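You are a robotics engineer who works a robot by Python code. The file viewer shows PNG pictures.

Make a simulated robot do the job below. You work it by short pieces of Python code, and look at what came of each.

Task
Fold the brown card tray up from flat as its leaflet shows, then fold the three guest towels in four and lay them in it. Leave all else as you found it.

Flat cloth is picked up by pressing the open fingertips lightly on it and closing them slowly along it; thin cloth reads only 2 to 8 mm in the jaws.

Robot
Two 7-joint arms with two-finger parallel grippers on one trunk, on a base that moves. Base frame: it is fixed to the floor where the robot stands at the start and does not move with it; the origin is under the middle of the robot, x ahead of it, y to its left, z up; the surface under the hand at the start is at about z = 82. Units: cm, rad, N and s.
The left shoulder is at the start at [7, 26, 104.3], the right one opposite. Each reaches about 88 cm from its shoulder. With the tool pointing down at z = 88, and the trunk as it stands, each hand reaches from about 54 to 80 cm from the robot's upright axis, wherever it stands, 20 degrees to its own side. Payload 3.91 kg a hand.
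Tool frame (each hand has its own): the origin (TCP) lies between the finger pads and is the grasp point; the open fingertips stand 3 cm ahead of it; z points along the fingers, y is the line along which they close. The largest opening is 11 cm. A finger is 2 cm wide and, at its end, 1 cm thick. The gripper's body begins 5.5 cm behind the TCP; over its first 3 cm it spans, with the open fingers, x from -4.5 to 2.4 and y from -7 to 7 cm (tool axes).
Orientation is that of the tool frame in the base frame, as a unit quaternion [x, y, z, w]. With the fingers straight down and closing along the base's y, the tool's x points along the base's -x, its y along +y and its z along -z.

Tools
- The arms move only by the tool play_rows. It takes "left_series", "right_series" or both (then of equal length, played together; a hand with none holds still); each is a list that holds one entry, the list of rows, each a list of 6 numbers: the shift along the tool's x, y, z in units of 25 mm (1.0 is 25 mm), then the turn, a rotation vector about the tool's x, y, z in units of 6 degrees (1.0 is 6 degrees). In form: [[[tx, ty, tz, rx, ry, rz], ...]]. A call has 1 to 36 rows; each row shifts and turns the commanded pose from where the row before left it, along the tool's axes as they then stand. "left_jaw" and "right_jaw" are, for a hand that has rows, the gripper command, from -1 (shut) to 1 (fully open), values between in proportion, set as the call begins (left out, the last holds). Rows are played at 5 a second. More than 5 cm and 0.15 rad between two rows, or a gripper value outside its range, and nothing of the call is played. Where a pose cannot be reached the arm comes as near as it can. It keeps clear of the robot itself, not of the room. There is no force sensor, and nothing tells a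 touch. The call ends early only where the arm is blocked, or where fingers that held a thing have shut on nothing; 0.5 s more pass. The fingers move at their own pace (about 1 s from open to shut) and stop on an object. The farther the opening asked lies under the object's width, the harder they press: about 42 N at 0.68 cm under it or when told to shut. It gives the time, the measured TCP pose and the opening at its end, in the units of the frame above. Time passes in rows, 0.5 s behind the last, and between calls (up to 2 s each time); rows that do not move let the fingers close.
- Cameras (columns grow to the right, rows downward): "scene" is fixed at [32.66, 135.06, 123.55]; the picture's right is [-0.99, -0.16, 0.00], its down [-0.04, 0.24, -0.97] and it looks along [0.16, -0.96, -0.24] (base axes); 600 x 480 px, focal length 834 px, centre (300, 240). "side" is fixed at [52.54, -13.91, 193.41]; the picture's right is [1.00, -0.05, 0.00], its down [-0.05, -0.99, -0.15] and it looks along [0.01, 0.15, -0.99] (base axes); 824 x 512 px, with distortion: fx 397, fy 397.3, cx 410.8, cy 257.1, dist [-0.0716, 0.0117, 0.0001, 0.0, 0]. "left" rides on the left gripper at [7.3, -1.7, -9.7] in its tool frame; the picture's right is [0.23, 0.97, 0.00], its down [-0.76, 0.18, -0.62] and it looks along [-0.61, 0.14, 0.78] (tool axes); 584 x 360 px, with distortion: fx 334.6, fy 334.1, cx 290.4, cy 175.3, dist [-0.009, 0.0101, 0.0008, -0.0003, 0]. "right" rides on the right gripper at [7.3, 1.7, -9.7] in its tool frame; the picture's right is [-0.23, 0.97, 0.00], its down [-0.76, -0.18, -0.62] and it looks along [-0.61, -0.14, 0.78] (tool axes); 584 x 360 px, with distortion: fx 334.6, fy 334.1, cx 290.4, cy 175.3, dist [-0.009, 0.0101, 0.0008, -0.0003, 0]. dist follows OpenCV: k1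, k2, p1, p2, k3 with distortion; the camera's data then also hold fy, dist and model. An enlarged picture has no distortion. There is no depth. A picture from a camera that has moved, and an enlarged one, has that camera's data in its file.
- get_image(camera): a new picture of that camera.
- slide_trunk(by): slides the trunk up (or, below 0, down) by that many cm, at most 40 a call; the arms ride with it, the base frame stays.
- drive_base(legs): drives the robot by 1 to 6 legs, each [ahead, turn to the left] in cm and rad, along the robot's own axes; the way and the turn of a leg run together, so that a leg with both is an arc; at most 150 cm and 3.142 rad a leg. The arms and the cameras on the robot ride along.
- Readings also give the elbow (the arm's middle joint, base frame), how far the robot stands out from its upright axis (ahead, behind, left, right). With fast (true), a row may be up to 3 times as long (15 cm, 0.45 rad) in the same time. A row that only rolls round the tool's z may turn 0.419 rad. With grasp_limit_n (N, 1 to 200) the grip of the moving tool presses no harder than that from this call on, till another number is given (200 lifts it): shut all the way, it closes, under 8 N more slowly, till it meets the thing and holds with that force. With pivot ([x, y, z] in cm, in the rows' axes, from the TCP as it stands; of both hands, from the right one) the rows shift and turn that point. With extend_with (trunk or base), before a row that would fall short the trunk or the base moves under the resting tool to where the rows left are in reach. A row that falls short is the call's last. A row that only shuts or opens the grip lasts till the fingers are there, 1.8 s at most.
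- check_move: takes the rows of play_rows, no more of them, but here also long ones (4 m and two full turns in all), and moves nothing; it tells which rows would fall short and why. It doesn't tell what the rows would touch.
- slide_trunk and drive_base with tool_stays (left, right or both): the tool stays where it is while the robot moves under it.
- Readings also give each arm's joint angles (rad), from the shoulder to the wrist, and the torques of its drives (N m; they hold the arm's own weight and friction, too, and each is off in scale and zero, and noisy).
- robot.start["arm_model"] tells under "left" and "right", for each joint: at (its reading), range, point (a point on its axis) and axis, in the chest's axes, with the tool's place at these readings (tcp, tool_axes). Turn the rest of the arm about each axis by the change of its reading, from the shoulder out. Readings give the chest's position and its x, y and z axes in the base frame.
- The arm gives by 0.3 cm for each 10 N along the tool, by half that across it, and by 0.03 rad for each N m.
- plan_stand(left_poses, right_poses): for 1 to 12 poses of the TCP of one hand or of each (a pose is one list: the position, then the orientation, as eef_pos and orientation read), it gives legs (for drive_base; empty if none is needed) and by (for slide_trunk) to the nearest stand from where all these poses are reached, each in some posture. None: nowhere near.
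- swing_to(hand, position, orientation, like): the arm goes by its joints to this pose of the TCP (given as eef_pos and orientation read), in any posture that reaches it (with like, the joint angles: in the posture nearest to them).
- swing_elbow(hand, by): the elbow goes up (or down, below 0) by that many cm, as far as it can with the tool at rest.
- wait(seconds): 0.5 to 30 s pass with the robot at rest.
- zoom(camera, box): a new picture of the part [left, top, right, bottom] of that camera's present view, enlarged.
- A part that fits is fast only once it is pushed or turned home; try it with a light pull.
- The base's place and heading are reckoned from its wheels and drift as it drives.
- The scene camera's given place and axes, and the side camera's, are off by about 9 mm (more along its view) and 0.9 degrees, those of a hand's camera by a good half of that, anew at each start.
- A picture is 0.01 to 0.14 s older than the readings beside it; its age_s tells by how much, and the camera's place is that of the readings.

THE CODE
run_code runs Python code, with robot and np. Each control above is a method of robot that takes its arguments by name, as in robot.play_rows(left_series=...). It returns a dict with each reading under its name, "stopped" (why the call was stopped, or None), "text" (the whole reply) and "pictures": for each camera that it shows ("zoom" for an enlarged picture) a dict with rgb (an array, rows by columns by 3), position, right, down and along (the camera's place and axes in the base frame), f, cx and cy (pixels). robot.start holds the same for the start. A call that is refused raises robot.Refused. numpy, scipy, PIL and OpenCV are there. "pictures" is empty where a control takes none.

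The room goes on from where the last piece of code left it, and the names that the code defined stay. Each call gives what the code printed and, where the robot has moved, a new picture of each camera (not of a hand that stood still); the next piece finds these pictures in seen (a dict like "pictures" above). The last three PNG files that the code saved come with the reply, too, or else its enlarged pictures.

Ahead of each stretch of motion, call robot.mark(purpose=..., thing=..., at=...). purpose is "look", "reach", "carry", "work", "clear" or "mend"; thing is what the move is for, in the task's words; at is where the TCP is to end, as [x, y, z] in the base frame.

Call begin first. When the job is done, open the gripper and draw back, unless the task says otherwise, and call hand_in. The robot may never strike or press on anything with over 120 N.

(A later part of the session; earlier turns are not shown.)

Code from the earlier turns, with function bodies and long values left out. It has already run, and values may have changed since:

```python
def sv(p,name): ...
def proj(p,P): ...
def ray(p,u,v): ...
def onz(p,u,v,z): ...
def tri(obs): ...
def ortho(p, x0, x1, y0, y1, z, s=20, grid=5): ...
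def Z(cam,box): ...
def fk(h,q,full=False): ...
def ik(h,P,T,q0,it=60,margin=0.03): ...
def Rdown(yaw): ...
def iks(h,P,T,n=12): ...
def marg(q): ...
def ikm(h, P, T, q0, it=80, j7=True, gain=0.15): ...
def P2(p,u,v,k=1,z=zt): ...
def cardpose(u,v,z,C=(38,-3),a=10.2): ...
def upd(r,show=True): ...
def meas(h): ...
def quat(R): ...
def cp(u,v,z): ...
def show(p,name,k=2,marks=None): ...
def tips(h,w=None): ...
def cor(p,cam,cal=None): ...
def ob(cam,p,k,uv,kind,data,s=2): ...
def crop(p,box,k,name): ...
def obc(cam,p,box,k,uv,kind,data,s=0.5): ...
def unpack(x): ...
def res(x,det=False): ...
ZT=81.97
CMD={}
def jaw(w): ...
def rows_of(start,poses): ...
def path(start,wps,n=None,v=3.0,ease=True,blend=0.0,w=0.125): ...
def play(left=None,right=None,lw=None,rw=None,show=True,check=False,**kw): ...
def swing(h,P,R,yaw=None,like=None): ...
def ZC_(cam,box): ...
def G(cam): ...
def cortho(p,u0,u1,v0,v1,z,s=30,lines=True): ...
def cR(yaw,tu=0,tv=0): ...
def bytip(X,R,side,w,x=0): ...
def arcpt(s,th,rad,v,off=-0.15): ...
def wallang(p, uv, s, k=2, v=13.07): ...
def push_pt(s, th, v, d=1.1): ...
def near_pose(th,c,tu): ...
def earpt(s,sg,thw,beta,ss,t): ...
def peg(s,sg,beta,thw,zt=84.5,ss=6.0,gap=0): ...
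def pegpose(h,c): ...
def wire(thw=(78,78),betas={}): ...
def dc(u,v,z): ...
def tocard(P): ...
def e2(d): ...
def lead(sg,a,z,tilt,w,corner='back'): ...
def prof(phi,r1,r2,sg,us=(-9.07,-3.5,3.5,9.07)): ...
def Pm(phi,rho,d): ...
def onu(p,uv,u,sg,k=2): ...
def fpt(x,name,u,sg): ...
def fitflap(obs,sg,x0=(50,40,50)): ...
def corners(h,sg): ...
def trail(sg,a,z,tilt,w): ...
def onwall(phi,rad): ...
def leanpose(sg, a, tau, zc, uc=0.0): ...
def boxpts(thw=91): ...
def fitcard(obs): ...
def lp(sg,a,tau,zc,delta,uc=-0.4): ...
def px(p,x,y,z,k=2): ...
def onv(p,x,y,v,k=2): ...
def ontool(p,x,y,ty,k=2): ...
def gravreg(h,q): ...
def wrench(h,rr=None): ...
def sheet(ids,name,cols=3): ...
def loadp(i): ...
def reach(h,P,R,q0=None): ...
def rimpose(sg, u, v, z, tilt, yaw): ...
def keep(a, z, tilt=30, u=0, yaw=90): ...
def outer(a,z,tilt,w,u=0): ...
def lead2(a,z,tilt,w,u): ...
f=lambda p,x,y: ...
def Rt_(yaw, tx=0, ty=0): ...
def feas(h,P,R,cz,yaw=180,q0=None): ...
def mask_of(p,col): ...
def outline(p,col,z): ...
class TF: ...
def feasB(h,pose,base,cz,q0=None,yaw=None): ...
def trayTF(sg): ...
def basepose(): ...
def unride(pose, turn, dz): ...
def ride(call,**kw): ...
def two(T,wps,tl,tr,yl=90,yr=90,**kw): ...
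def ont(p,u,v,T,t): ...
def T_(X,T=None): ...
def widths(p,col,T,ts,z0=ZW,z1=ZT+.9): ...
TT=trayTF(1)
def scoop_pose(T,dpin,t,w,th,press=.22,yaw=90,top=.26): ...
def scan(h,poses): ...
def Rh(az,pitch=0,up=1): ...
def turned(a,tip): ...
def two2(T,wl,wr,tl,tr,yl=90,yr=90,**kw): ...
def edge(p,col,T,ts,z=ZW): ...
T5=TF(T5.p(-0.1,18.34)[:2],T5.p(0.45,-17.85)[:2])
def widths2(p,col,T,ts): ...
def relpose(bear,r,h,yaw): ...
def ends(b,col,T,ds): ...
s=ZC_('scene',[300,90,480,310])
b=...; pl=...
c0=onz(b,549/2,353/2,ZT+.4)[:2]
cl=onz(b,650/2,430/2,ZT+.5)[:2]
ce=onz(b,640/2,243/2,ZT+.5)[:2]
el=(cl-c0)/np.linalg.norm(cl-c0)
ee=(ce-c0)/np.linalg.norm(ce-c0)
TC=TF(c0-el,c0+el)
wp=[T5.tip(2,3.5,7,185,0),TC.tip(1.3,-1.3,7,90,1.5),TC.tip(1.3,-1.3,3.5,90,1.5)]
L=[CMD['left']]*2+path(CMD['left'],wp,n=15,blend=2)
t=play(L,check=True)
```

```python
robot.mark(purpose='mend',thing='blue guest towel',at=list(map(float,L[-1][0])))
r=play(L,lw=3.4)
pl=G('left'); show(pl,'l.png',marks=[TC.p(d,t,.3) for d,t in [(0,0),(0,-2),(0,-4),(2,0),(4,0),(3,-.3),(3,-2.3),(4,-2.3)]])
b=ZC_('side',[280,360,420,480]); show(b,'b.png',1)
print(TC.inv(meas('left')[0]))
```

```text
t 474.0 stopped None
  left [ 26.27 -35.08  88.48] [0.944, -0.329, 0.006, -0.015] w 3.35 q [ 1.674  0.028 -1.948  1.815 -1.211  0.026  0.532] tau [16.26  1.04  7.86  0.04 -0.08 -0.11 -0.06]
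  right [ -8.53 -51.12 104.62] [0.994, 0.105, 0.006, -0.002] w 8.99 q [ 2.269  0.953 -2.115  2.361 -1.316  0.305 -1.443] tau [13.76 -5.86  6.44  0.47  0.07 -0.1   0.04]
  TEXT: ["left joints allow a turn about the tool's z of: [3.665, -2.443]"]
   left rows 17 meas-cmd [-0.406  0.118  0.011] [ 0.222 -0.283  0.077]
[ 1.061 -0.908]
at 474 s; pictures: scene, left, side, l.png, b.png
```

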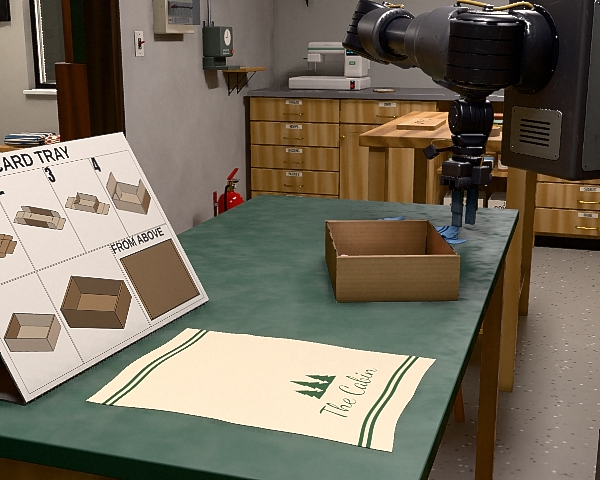

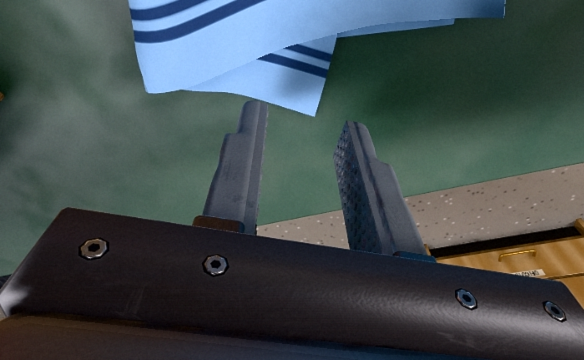

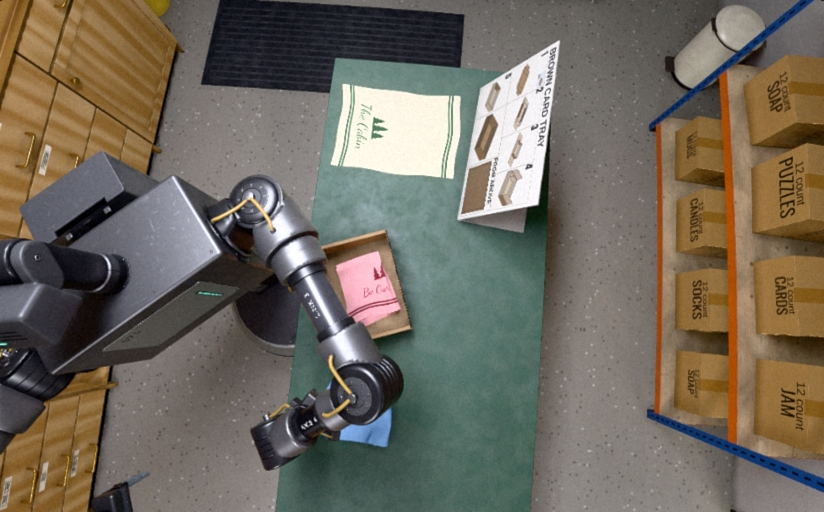

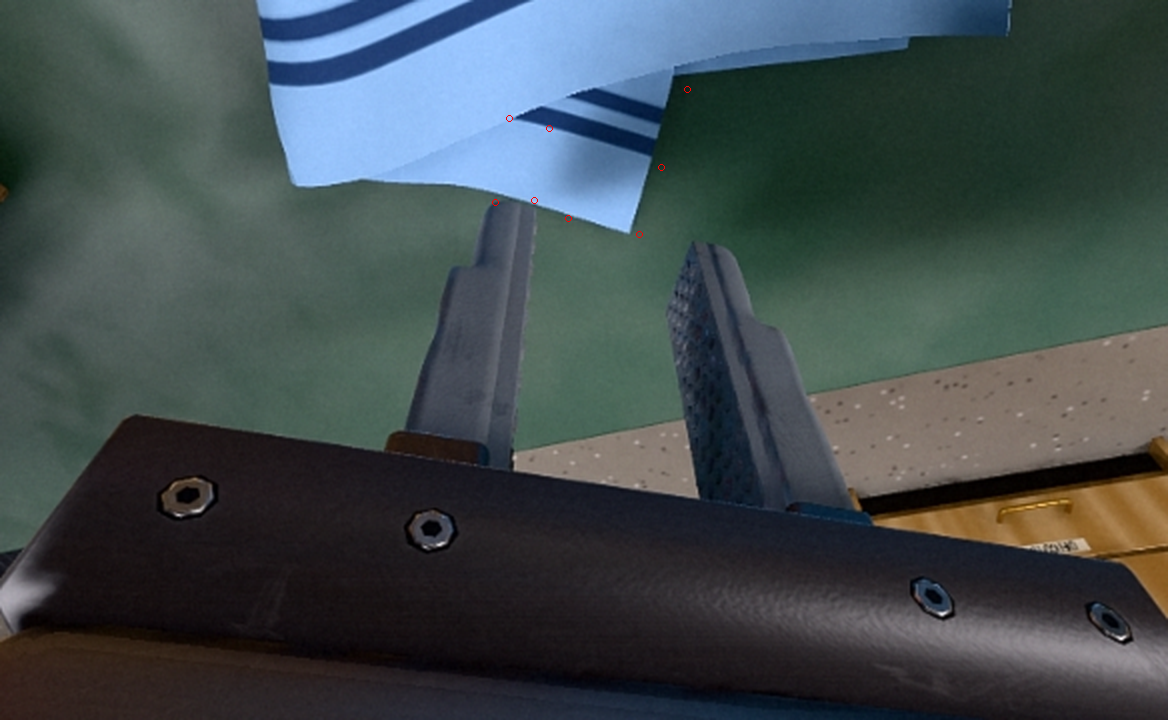

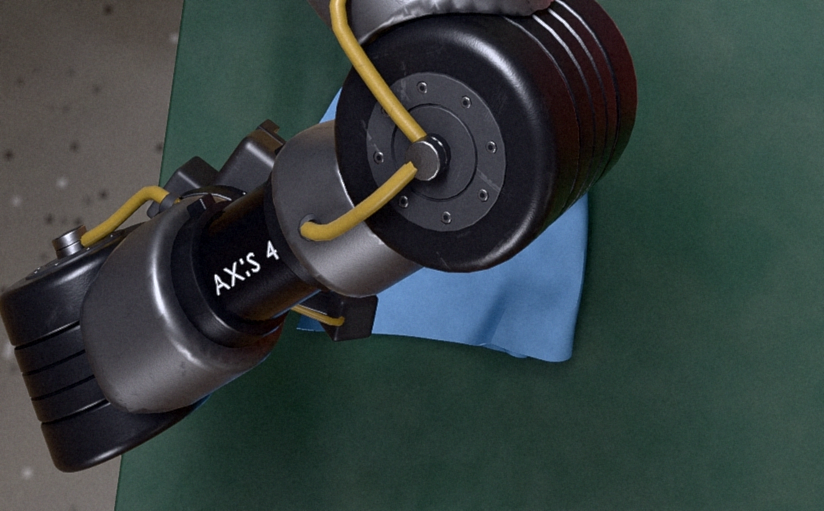

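```python
L=path(CMD['left'],[TC.tip(1.86,-1.6,0.6,90,1.5),TC.tip(1.86,-1.6,-0.08,90,1.5)],n=6)
robot.mark(purpose='mend',thing='blue guest towel',at=list(map(float,L[-1][0])))
r=play(L)
r=play([CMD['left']],lw=0)
pl=G('left'); show(pl,'l.png')
```

```text
t 475.6 stopped None
  left [ 26.89 -34.81  85.11] [0.944, -0.329, 0.008, -0.015] w 3.35 q [ 1.609  0.031 -1.991  1.777 -1.185 -0.035  0.492] tau [14.49  0.    6.15  0.3   0.03  0.11 -0.03]
  right [ -8.55 -51.08 104.64] [0.994, 0.105, 0.006, -0.002] w 8.99 q [ 2.269  0.953 -2.115  2.361 -1.316  0.305 -1.443] tau [13.31 -6.05  6.47  0.65  0.08 -0.14  0.04]
  TEXT: ["left joints allow a turn about the tool's z of: [3.665, -2.443]"]
   left rows 6 meas-cmd [-0.37   0.137  0.221] [ 0.146 -0.499  0.074]
t 478.0 stopped None
  left [ 26.82 -34.87  85.14] [0.945, -0.328, 0.007, -0.015] w 0.19 q [ 1.618  0.028 -2.     1.777 -1.173 -0.026  0.496] tau [14.73  0.37  6.18  0.09  0.14 -0.11 -0.05]
  right [ -8.55 -51.09 104.64] [0.995, 0.104, 0.006, -0.002] w 8.99 q [ 2.269  0.953 -2.115  2.361 -1.316  0.305 -1.443] tau [13.87 -5.88  6.46  0.51  0.06 -0.06  0.04]
  TEXT: ["left joints allow a turn about the tool's z of: [3.665, -2.443]"]
   left rows 1 meas-cmd [-0.44   0.077  0.251] [ 0.182 -0.392  0.221]
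at 478 s; pictures: scene, left, side, l.png
```

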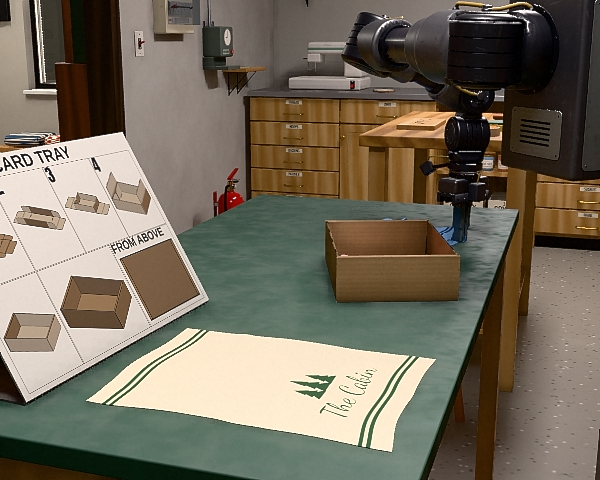

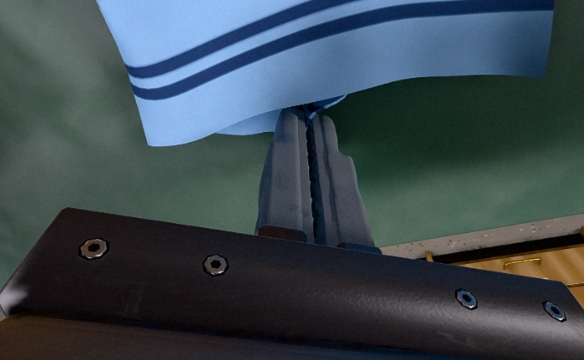

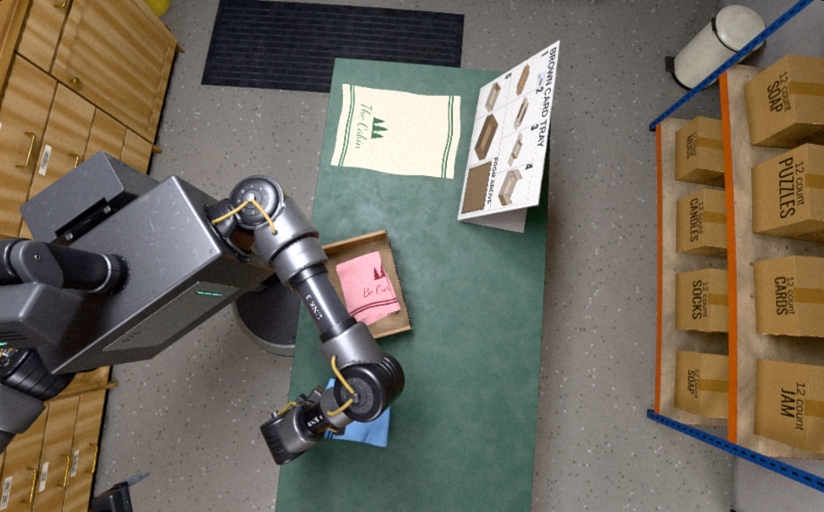

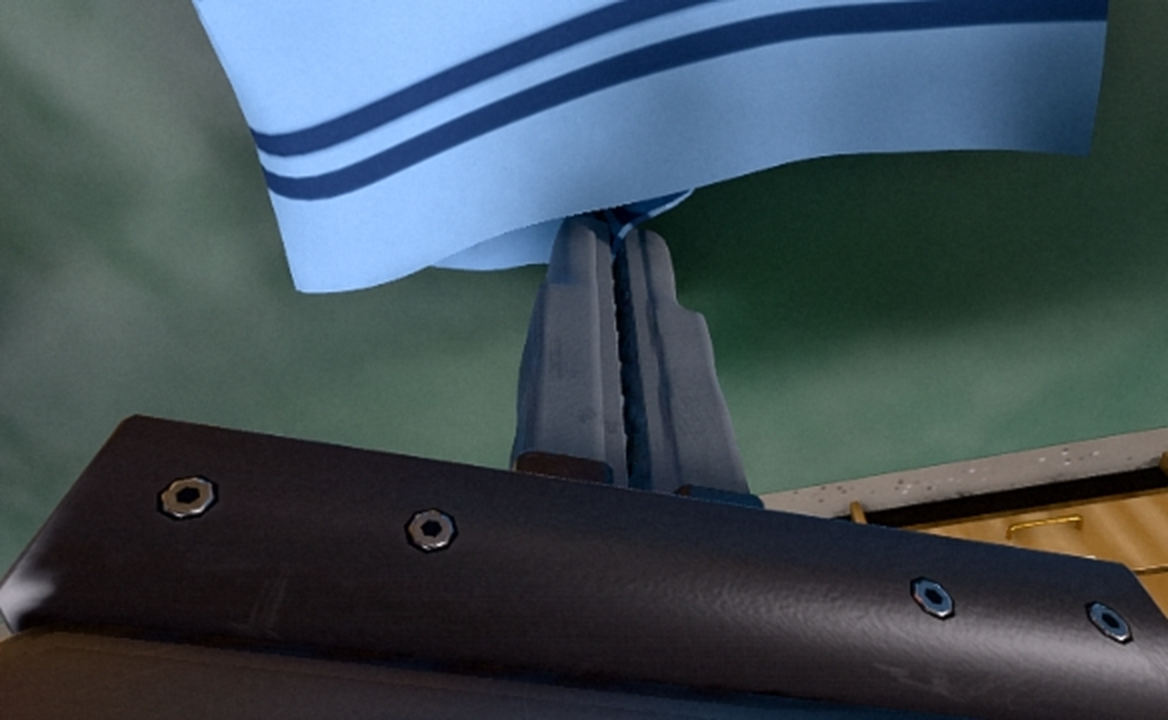

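```python
y0=TC.a+90-T5.a; print(y0,T5.inv(CMD['left'][0]))
wp=[T5.tip(-0.3,-11.5,2.5,y0-3),T5.tip(0.5,-7,9.5,y0-28),T5.tip(2,1,14.5,y0-72),T5.tip(4,9,15,y0-116),T5.tip(5,16,12,90)]
L=path(CMD['left'],wp,n=28,blend=2,w=0.13)
R=[CMD['right']]*10+path(CMD['right'],[T5.tip(7,-14,10,270)],n=18)
t=play(L,R,check=True)
if t.startswith('every'):
    robot.mark(purpose='mend',thing='blue guest towel',at=list(map(float,L[-1][0])))
    r=play(L,R,rw=3.4)
    b=ZC_('side',[280,360,460,490]); show(b,'b.png',2)
    pr=G('right'); show(pr,'r.png')
    s=ZC_('scene',[290,130,510,260]); show(s,'s.png',2)
```

```text
241.93282540782855 [ -1.167 -12.006]
every row is in reach
t 484.1 stopped None
  left [ 53.38 -45.82  97.  ] [0.09, 0.996, 0.001, 0.001] w 0.19 q [ 1.873  0.099 -2.428  1.004 -0.983  0.677 -2.909] tau [20.97  0.45  4.45 -3.78 -0.03 -0.11 -0.04]
  right [ 23.77 -42.36  95.11] [0.996, -0.092, 0.005, -0.007] w 3.35 q [ 1.843  0.047 -1.969  1.719 -1.136  0.216 -0.721] tau [22.79  3.68  7.13  1.15  0.13 -0.19  0.08]
  TEXT: ["left joints allow a turn about the tool's z of: [0.175, -6.283]", "right joints allow a turn about the tool's z of: [3.665, -2.443]"]
   left rows 28 meas-cmd [-0.305  0.266  0.03 ] [ 0.104 -0.125  0.113]
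   right rows 28 meas-cmd [-0.049  0.257  0.14 ] [ 0.746 -0.643 -0.116]
at 484 s; pictures: scene, right, left, side, b.png, r.png, s.png
```

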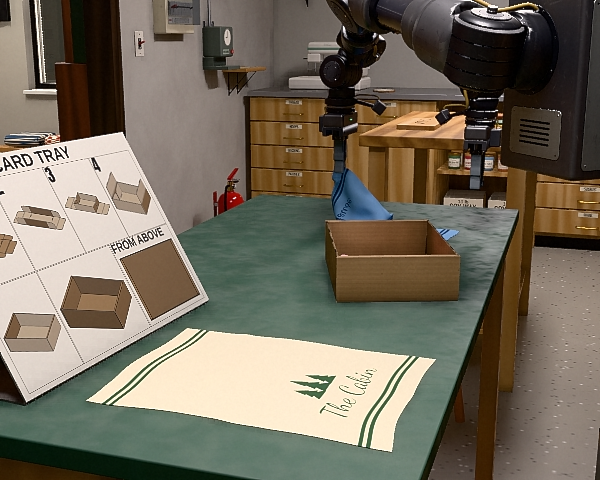

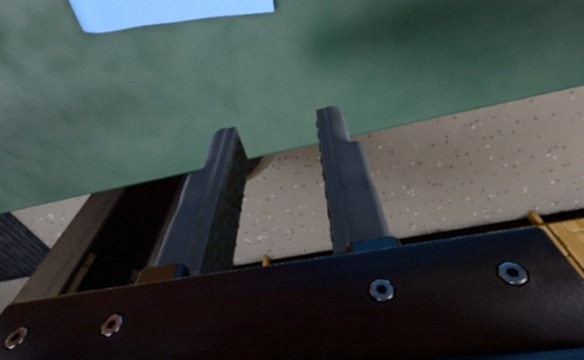

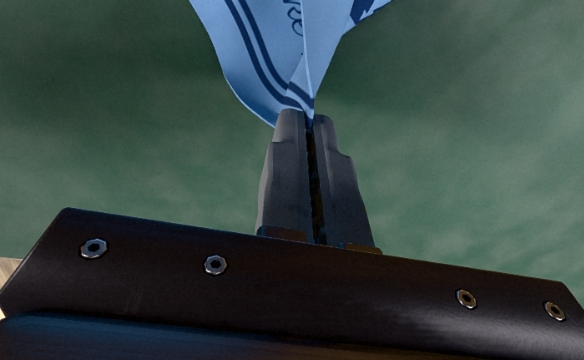

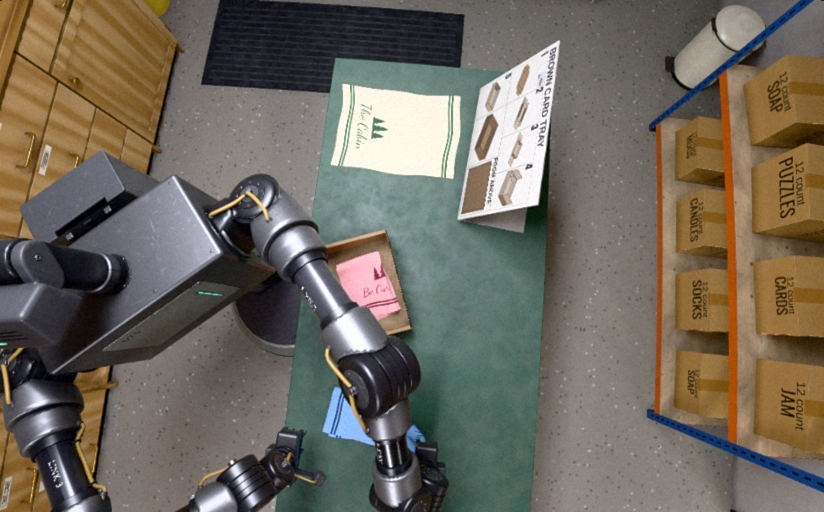

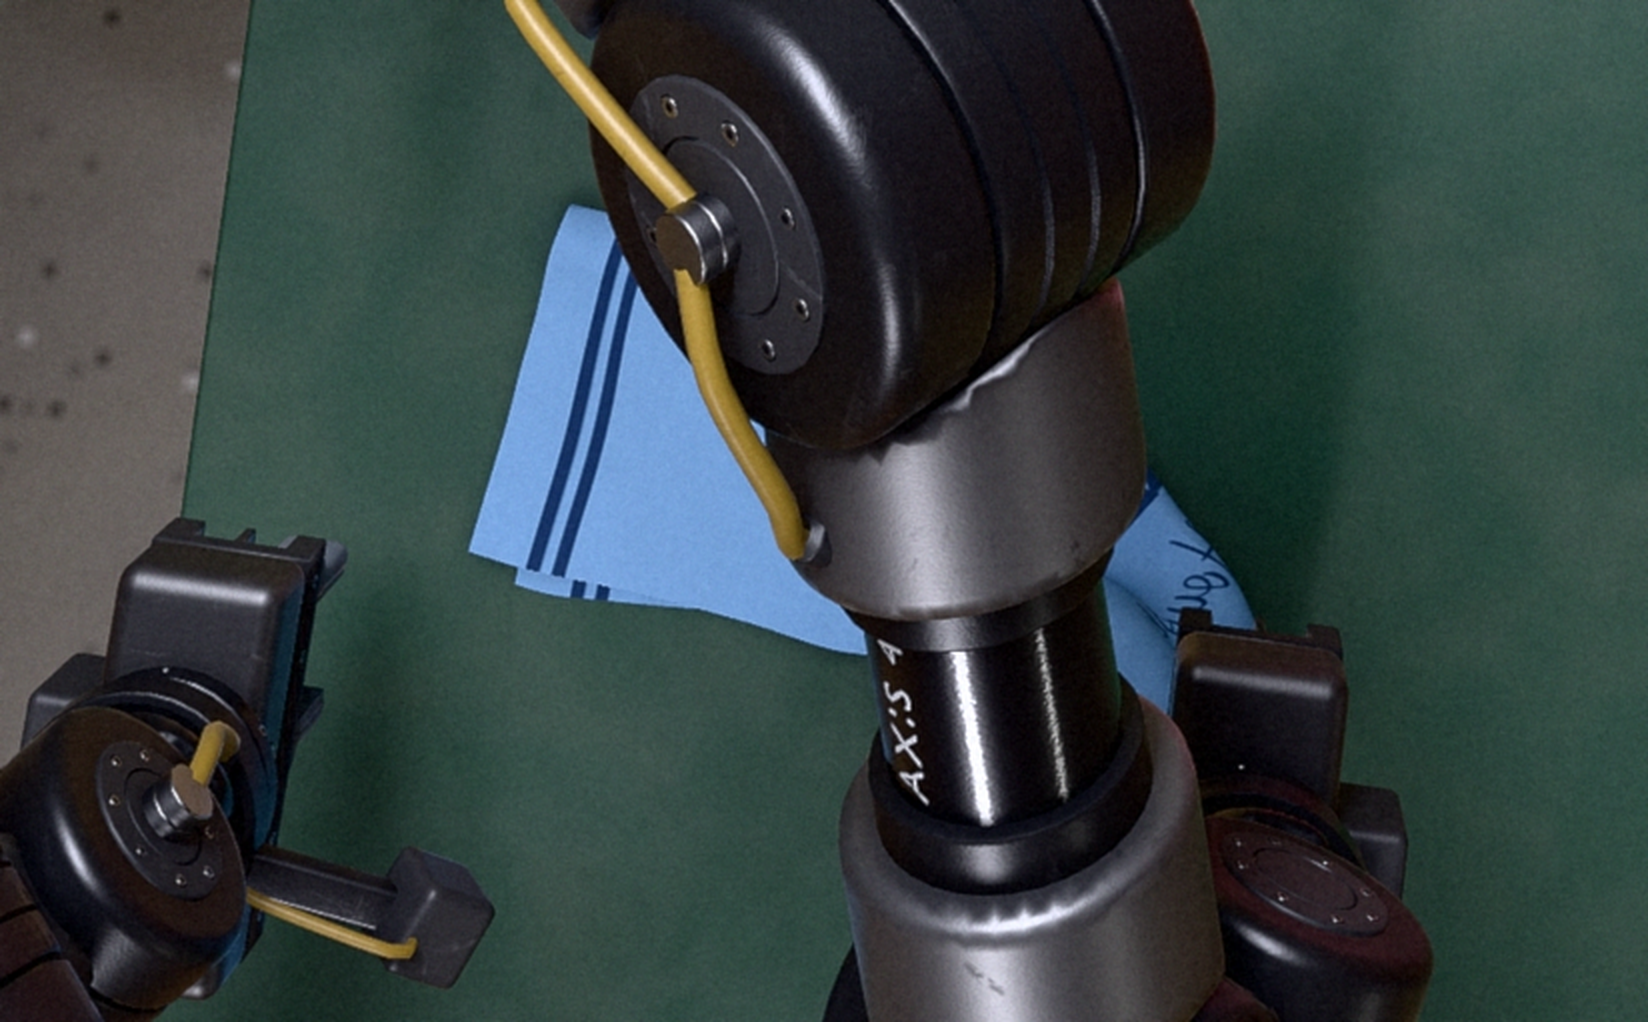

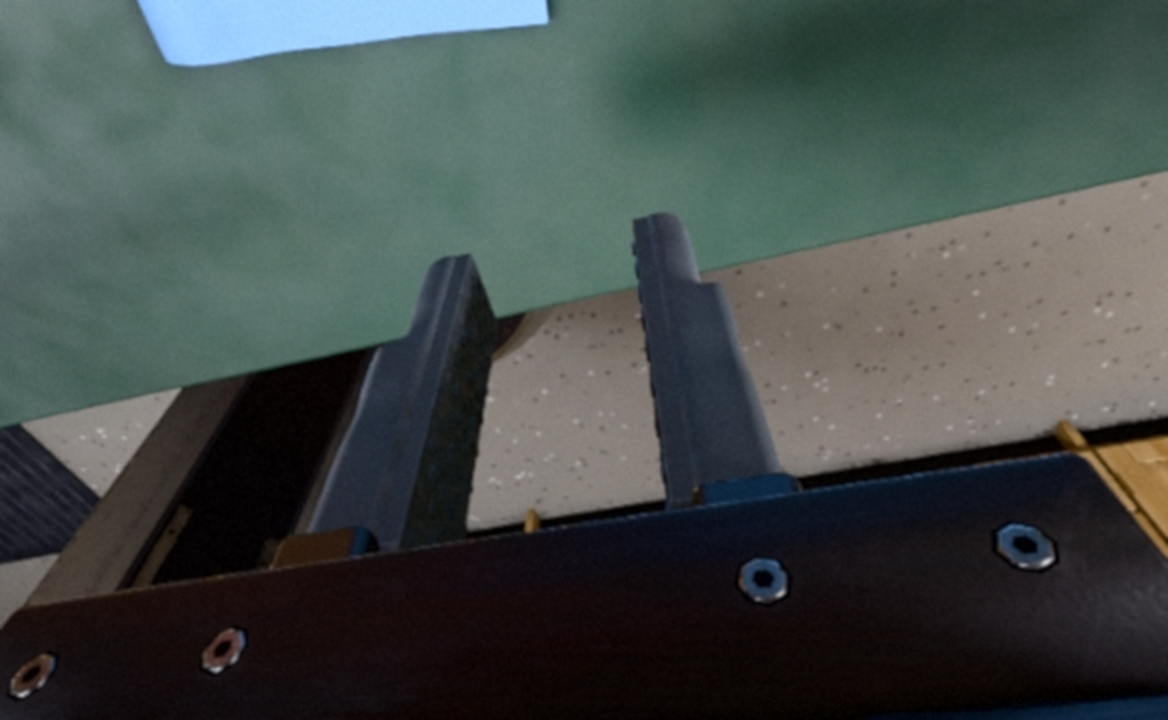

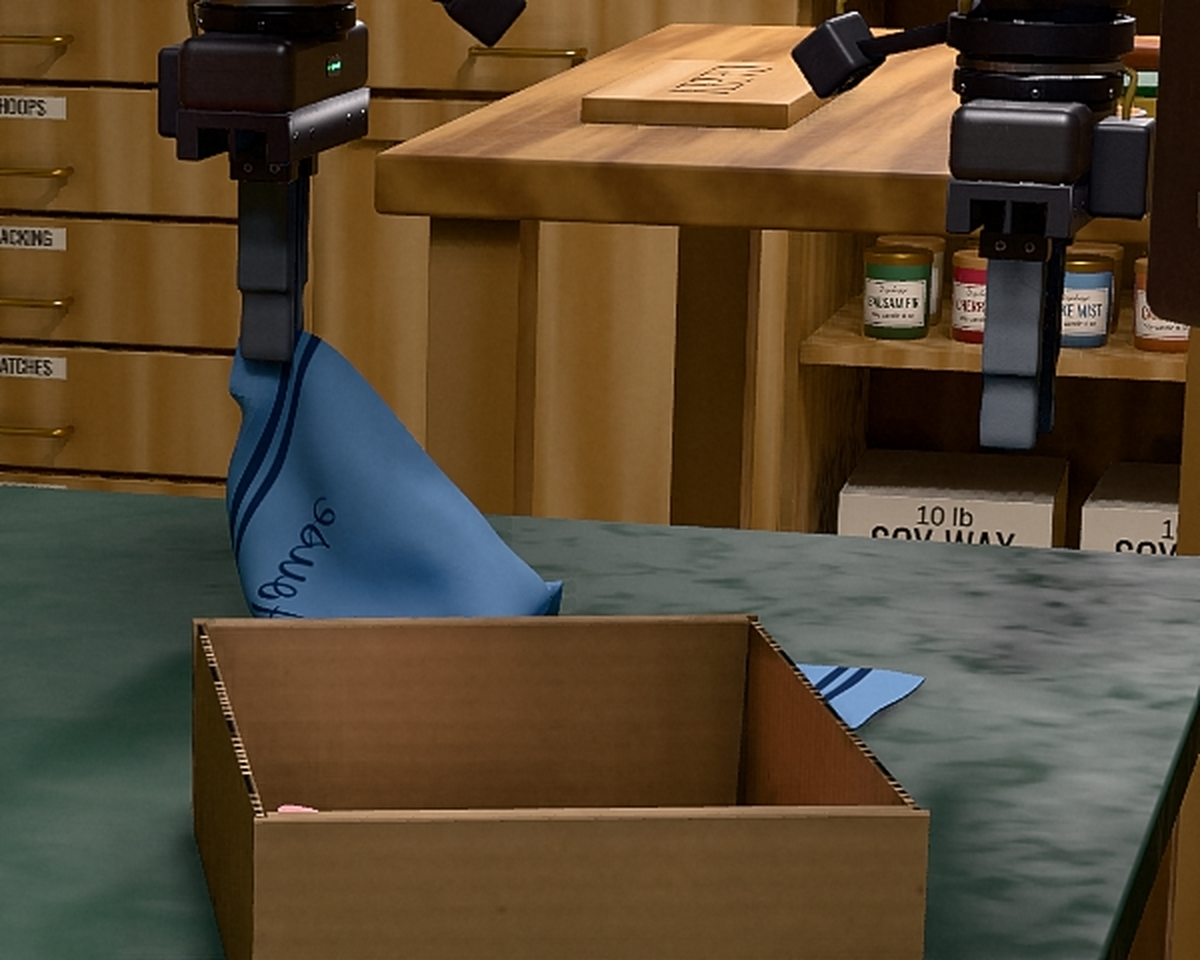

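```python
def tri2(obs):
    A=np.zeros((3,3));B=np.zeros(3)
    for p,u,v in obs:
        o=np.array(p['position']); d=onz(p,u,v,ZT)-o; d/=np.linalg.norm(d); M=np.eye(3)-np.outer(d,d); A+=M; B+=M@o
    return np.linalg.solve(A,B)
X=tri2([(pr,548/2,22/2),(b,470/2,550/2),(s,925/2,677/2)]); print(X,T5.inv(X),X[2]-ZT)
for h in (0.5,1,1.5,2): print(h,T5.inv(onz(pr,274,11,ZT+h)).round(2),T5.inv(onz(b,235,275,ZT+h)).round(2))
hh=X[2]-ZT
for uv in [(516,585),(560,577),(700,608),(500,440),(545,260)]: print(uv,T5.inv(onz(b,uv[0]/2,uv[1]/2,ZT+1.0)).round(2))
```

```text
[ 26.609 -43.015  82.356] [  6.886 -11.184] 0.38628454820809566
0.5 [  6.79 -10.93] [  6.95 -11.24]
1 [  6.84 -10.83] [  6.8  -11.15]
1.5 [  6.89 -10.74] [  6.64 -11.05]
2 [  6.94 -10.64] [  6.49 -10.96]
(516, 585) [ 7.75 -9.36]
(560, 577) [ 7.3  -7.86]
(700, 608) [ 7.72 -2.83]
(500, 440) [  3.02 -10.66]
(545, 260) [-3.23 -9.99]
at 484 s; pictures: none, as the robot has not moved
```

```python
R=path(CMD['right'],[T5.tip(5.7,-10.4,4.5,263,-0.7),T5.tip(5.7,-10.4,2.2,263,-0.7)],n=8,blend=1)
robot.mark(purpose='mend',thing='blue guest towel',at=list(map(float,R[-1][0])))
r=play(None,R)
P,Rr=meas('right'); print(T5.inv(P+3*Rr[:,2]))
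z=ZC_('right',[130,0,450,200]); 
tip=P+3*Rr[:,2]; tip[2]=ZT+.8
show(z,'z.png',2,marks=[tip+sx*Rr[:,0]+sy*Rr[:,1] for sx in (-1,1) for sy in (-2.68,-1.68,1.68,2.68)])
```

```text
t 486.1 stopped None
  left [ 53.36 -45.86  96.99] [0.089, 0.996, 0.001, 0.001] w 0.19 q [ 1.873  0.098 -2.428  1.002 -0.984  0.679 -2.909] tau [20.39  0.6   4.34 -3.91  0.01 -0.01 -0.03]
  right [ 27.66 -41.72  87.34] [0.988, -0.155, 0.003, -0.011] w 3.35 q [ 1.689 -0.079 -2.053  1.491 -1.068  0.168 -0.682] tau [23.57  3.03  7.09  1.39  0.1  -0.2   0.09]
  TEXT: ["right joints allow a turn about the tool's z of: [3.84, -2.618]"]
   right rows 8 meas-cmd [0.071 0.307 0.17 ] [ 0.506 -0.402 -0.395]
[  5.355 -10.369]
at 486 s; pictures: scene, right, side, z.png
```

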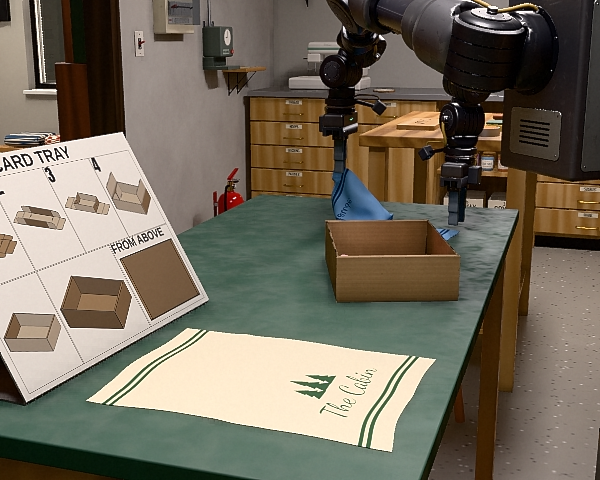

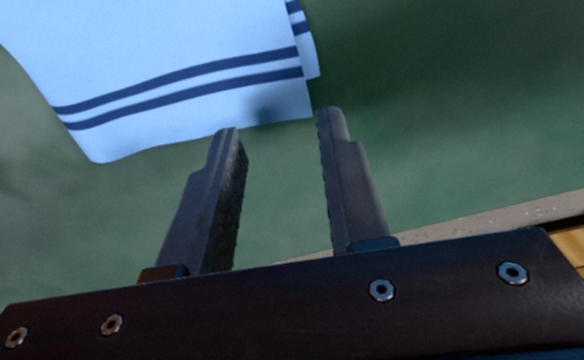

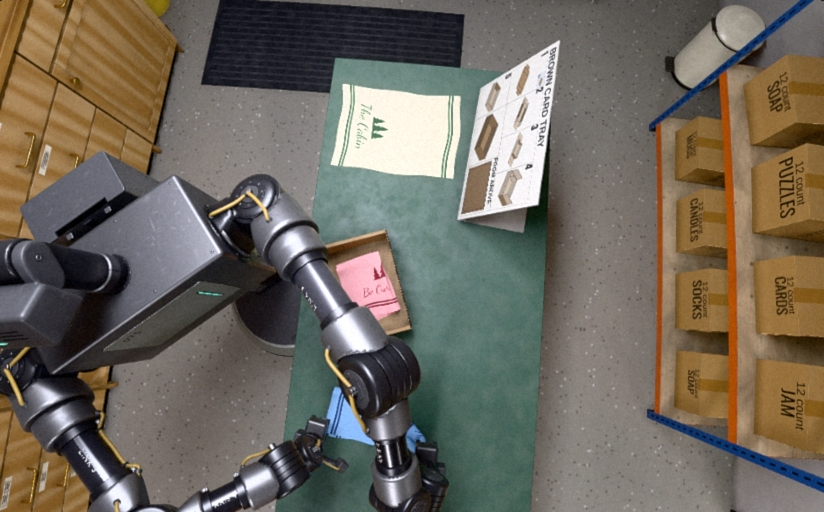

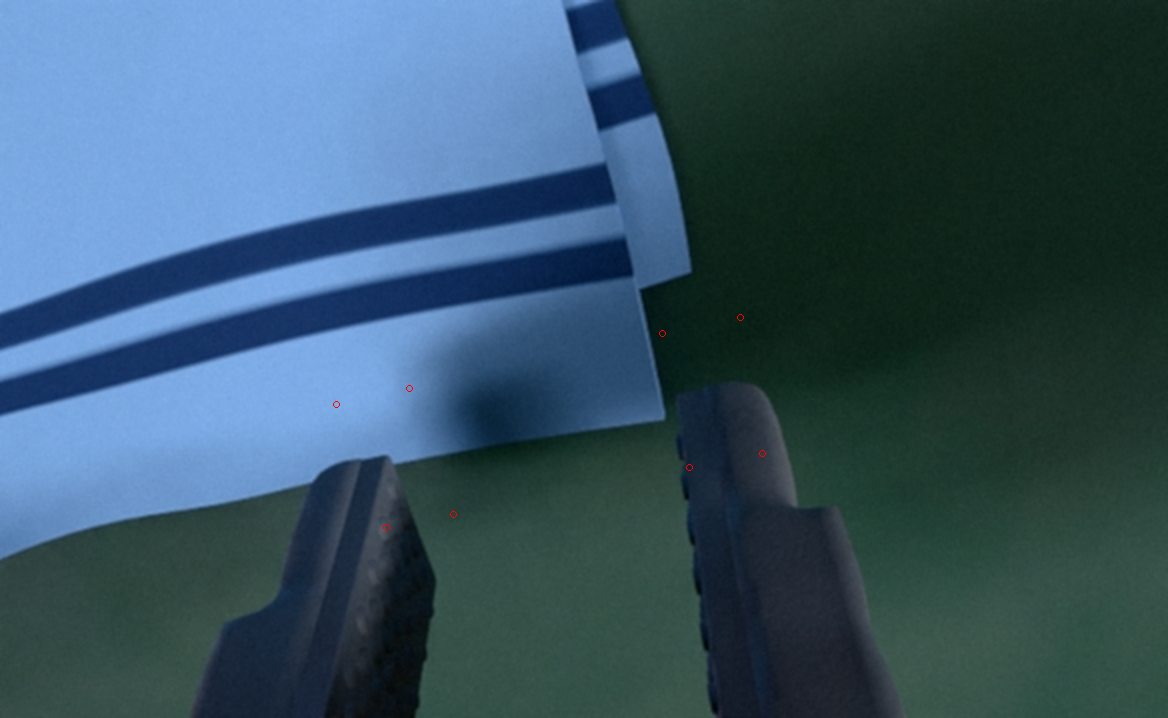

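```python
R=path(CMD['right'],[T5.tip(5.8,-10.15,0.5,263,-0.7),T5.tip(5.8,-10.15,-0.25,263,-0.7)],n=6)
r=play(None,R)
r=play(None,[CMD['right']],rw=0)
z=ZC_('right',[130,0,450,200]); show(z,'z.png',2)
```

```text
t 487.4 stopped None
  left [ 53.33 -45.83  97.04] [0.089, 0.996, 0.001, 0.001] w 0.19 q [ 1.873  0.098 -2.428  1.002 -0.984  0.677 -2.909] tau [20.26  0.66  4.21 -4.19  0.03 -0.07 -0.08]
  right [ 27.89 -41.88  85.16] [0.988, -0.155, 0.005, -0.011] w 3.35 q [ 1.646 -0.091 -2.077  1.443 -1.047  0.148 -0.71 ] tau [19.91  1.72  5.42  1.13  0.27 -0.32  0.04]
  TEXT: ["right joints allow a turn about the tool's z of: [3.84, -2.443]"]
   right rows 6 meas-cmd [0.074 0.291 0.44 ] [ 0.471 -0.628 -0.396]
t 488.3 stopped None
  left [ 53.32 -45.8   97.03] [0.089, 0.996, 0.001, 0.001] w 0.19 q [ 1.873  0.098 -2.428  1.002 -0.984  0.677 -2.909] tau [20.9   0.56  4.13 -4.21 -0.05 -0.05 -0.1 ]
  right [ 27.93 -41.81  85.18] [0.988, -0.155, 0.007, -0.013] w 0.19 q [ 1.646 -0.087 -2.075  1.447 -1.044  0.145 -0.709] tau [20.01  2.77  4.98  1.89 -0.29 -0.15  0.08]
  TEXT: ["right joints allow a turn about the tool's z of: [3.84, -2.443]"]
   right rows 1 meas-cmd [0.114 0.361 0.46 ] [ 0.663 -0.889 -0.397]
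at 488 s; pictures: scene, right, side, z.png
```

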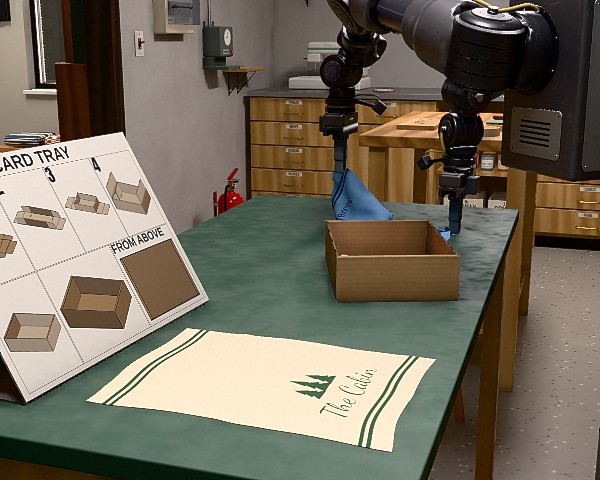

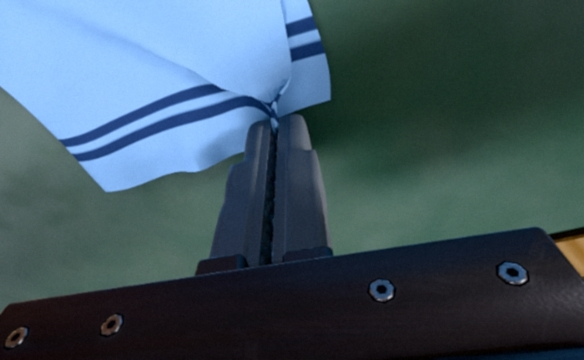

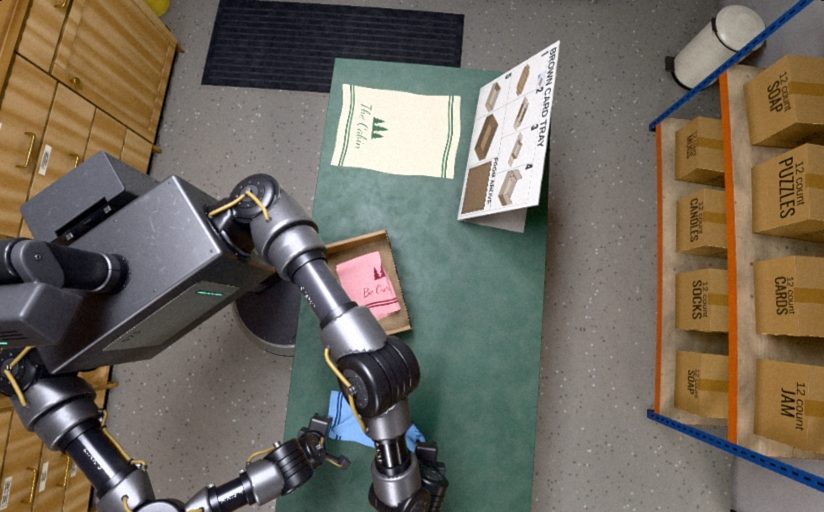

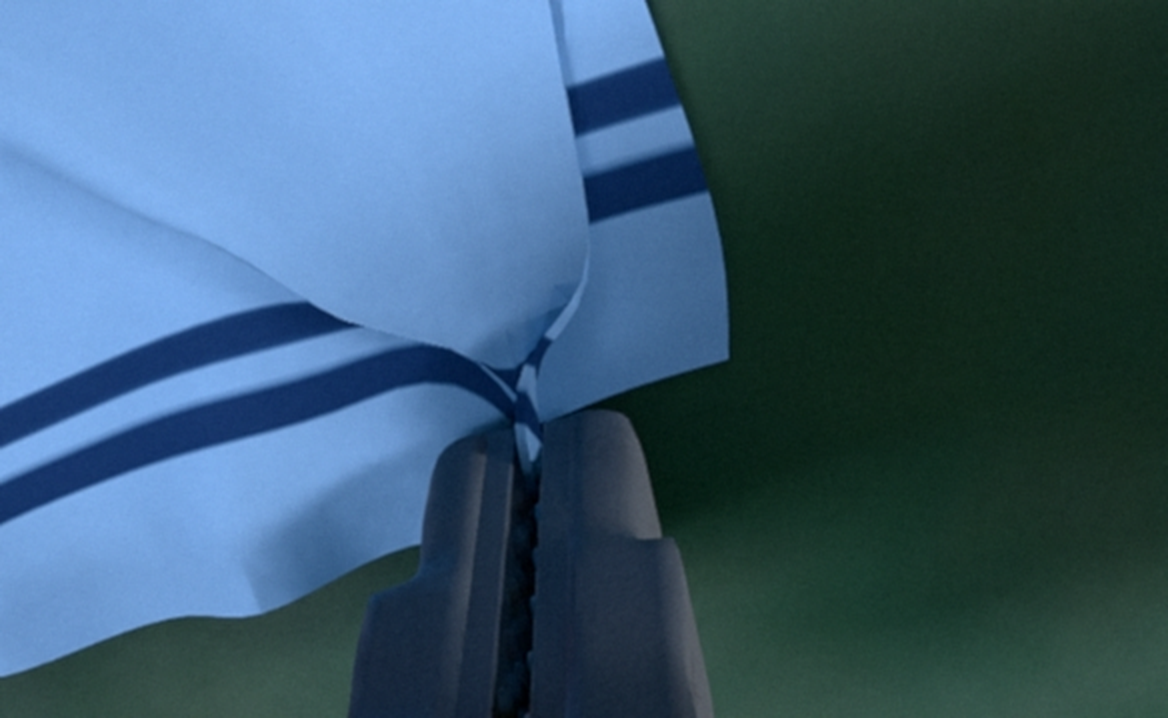

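```python
R=path(CMD['right'],[T5.tip(6,-11,4,264,0),T5.tip(7.5,-15,15,268,5),T5.tip(9,-16.6,26.3,270,10)],n=18,blend=2)
L=path(CMD['left'],[T5.tip(6,16.3,15,90,4),T5.tip(9,16.7,26.5,90,14)],n=18,blend=2)
t=play(L,R,check=True)
if t.startswith('every'):
    robot.mark(purpose='mend',thing='blue guest towel',at=list(map(float,R[-1][0])))
    r=play(L,R)
    s=ZC_('scene',[290,90,510,260]); show(s,'s.png',2)
    pl=G('left'); pr=G('right'); show(pl,'l.png'); show(pr,'r.png')
```

```text
every row is in reach
t 492.4 stopped None
  left [ 53.37 -49.3  111.45] [0.088, 0.989, -0.118, -0.01] w 0.19 q [ 2.084  0.166 -2.327  1.018 -0.96   0.735 -2.899] tau [20.03  1.3   4.42 -4.7   0.47 -0.52 -0.03]
  right [ 20.73 -43.54 111.32] [0.992, -0.093, -0.004, 0.08] w 0.19 q [ 2.278  0.056 -1.983  1.841 -1.168  0.485 -0.658] tau [18.59  5.12  5.43 -1.06 -0.53  0.    0.03]
  TEXT: ["left joints allow a turn about the tool's z of: [0.349, -6.283]", "right joints allow a turn about the tool's z of: [3.665, -2.443]"]
   left rows 18 meas-cmd [-0.41   0.133  0.069] [ 0.381 -0.127  0.277]
   right rows 18 meas-cmd [-0.264  0.061  0.096] [ 0.729 -0.541 -0.238]
at 494 s; pictures: scene, right, left, side, s.png, l.png, r.png
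```

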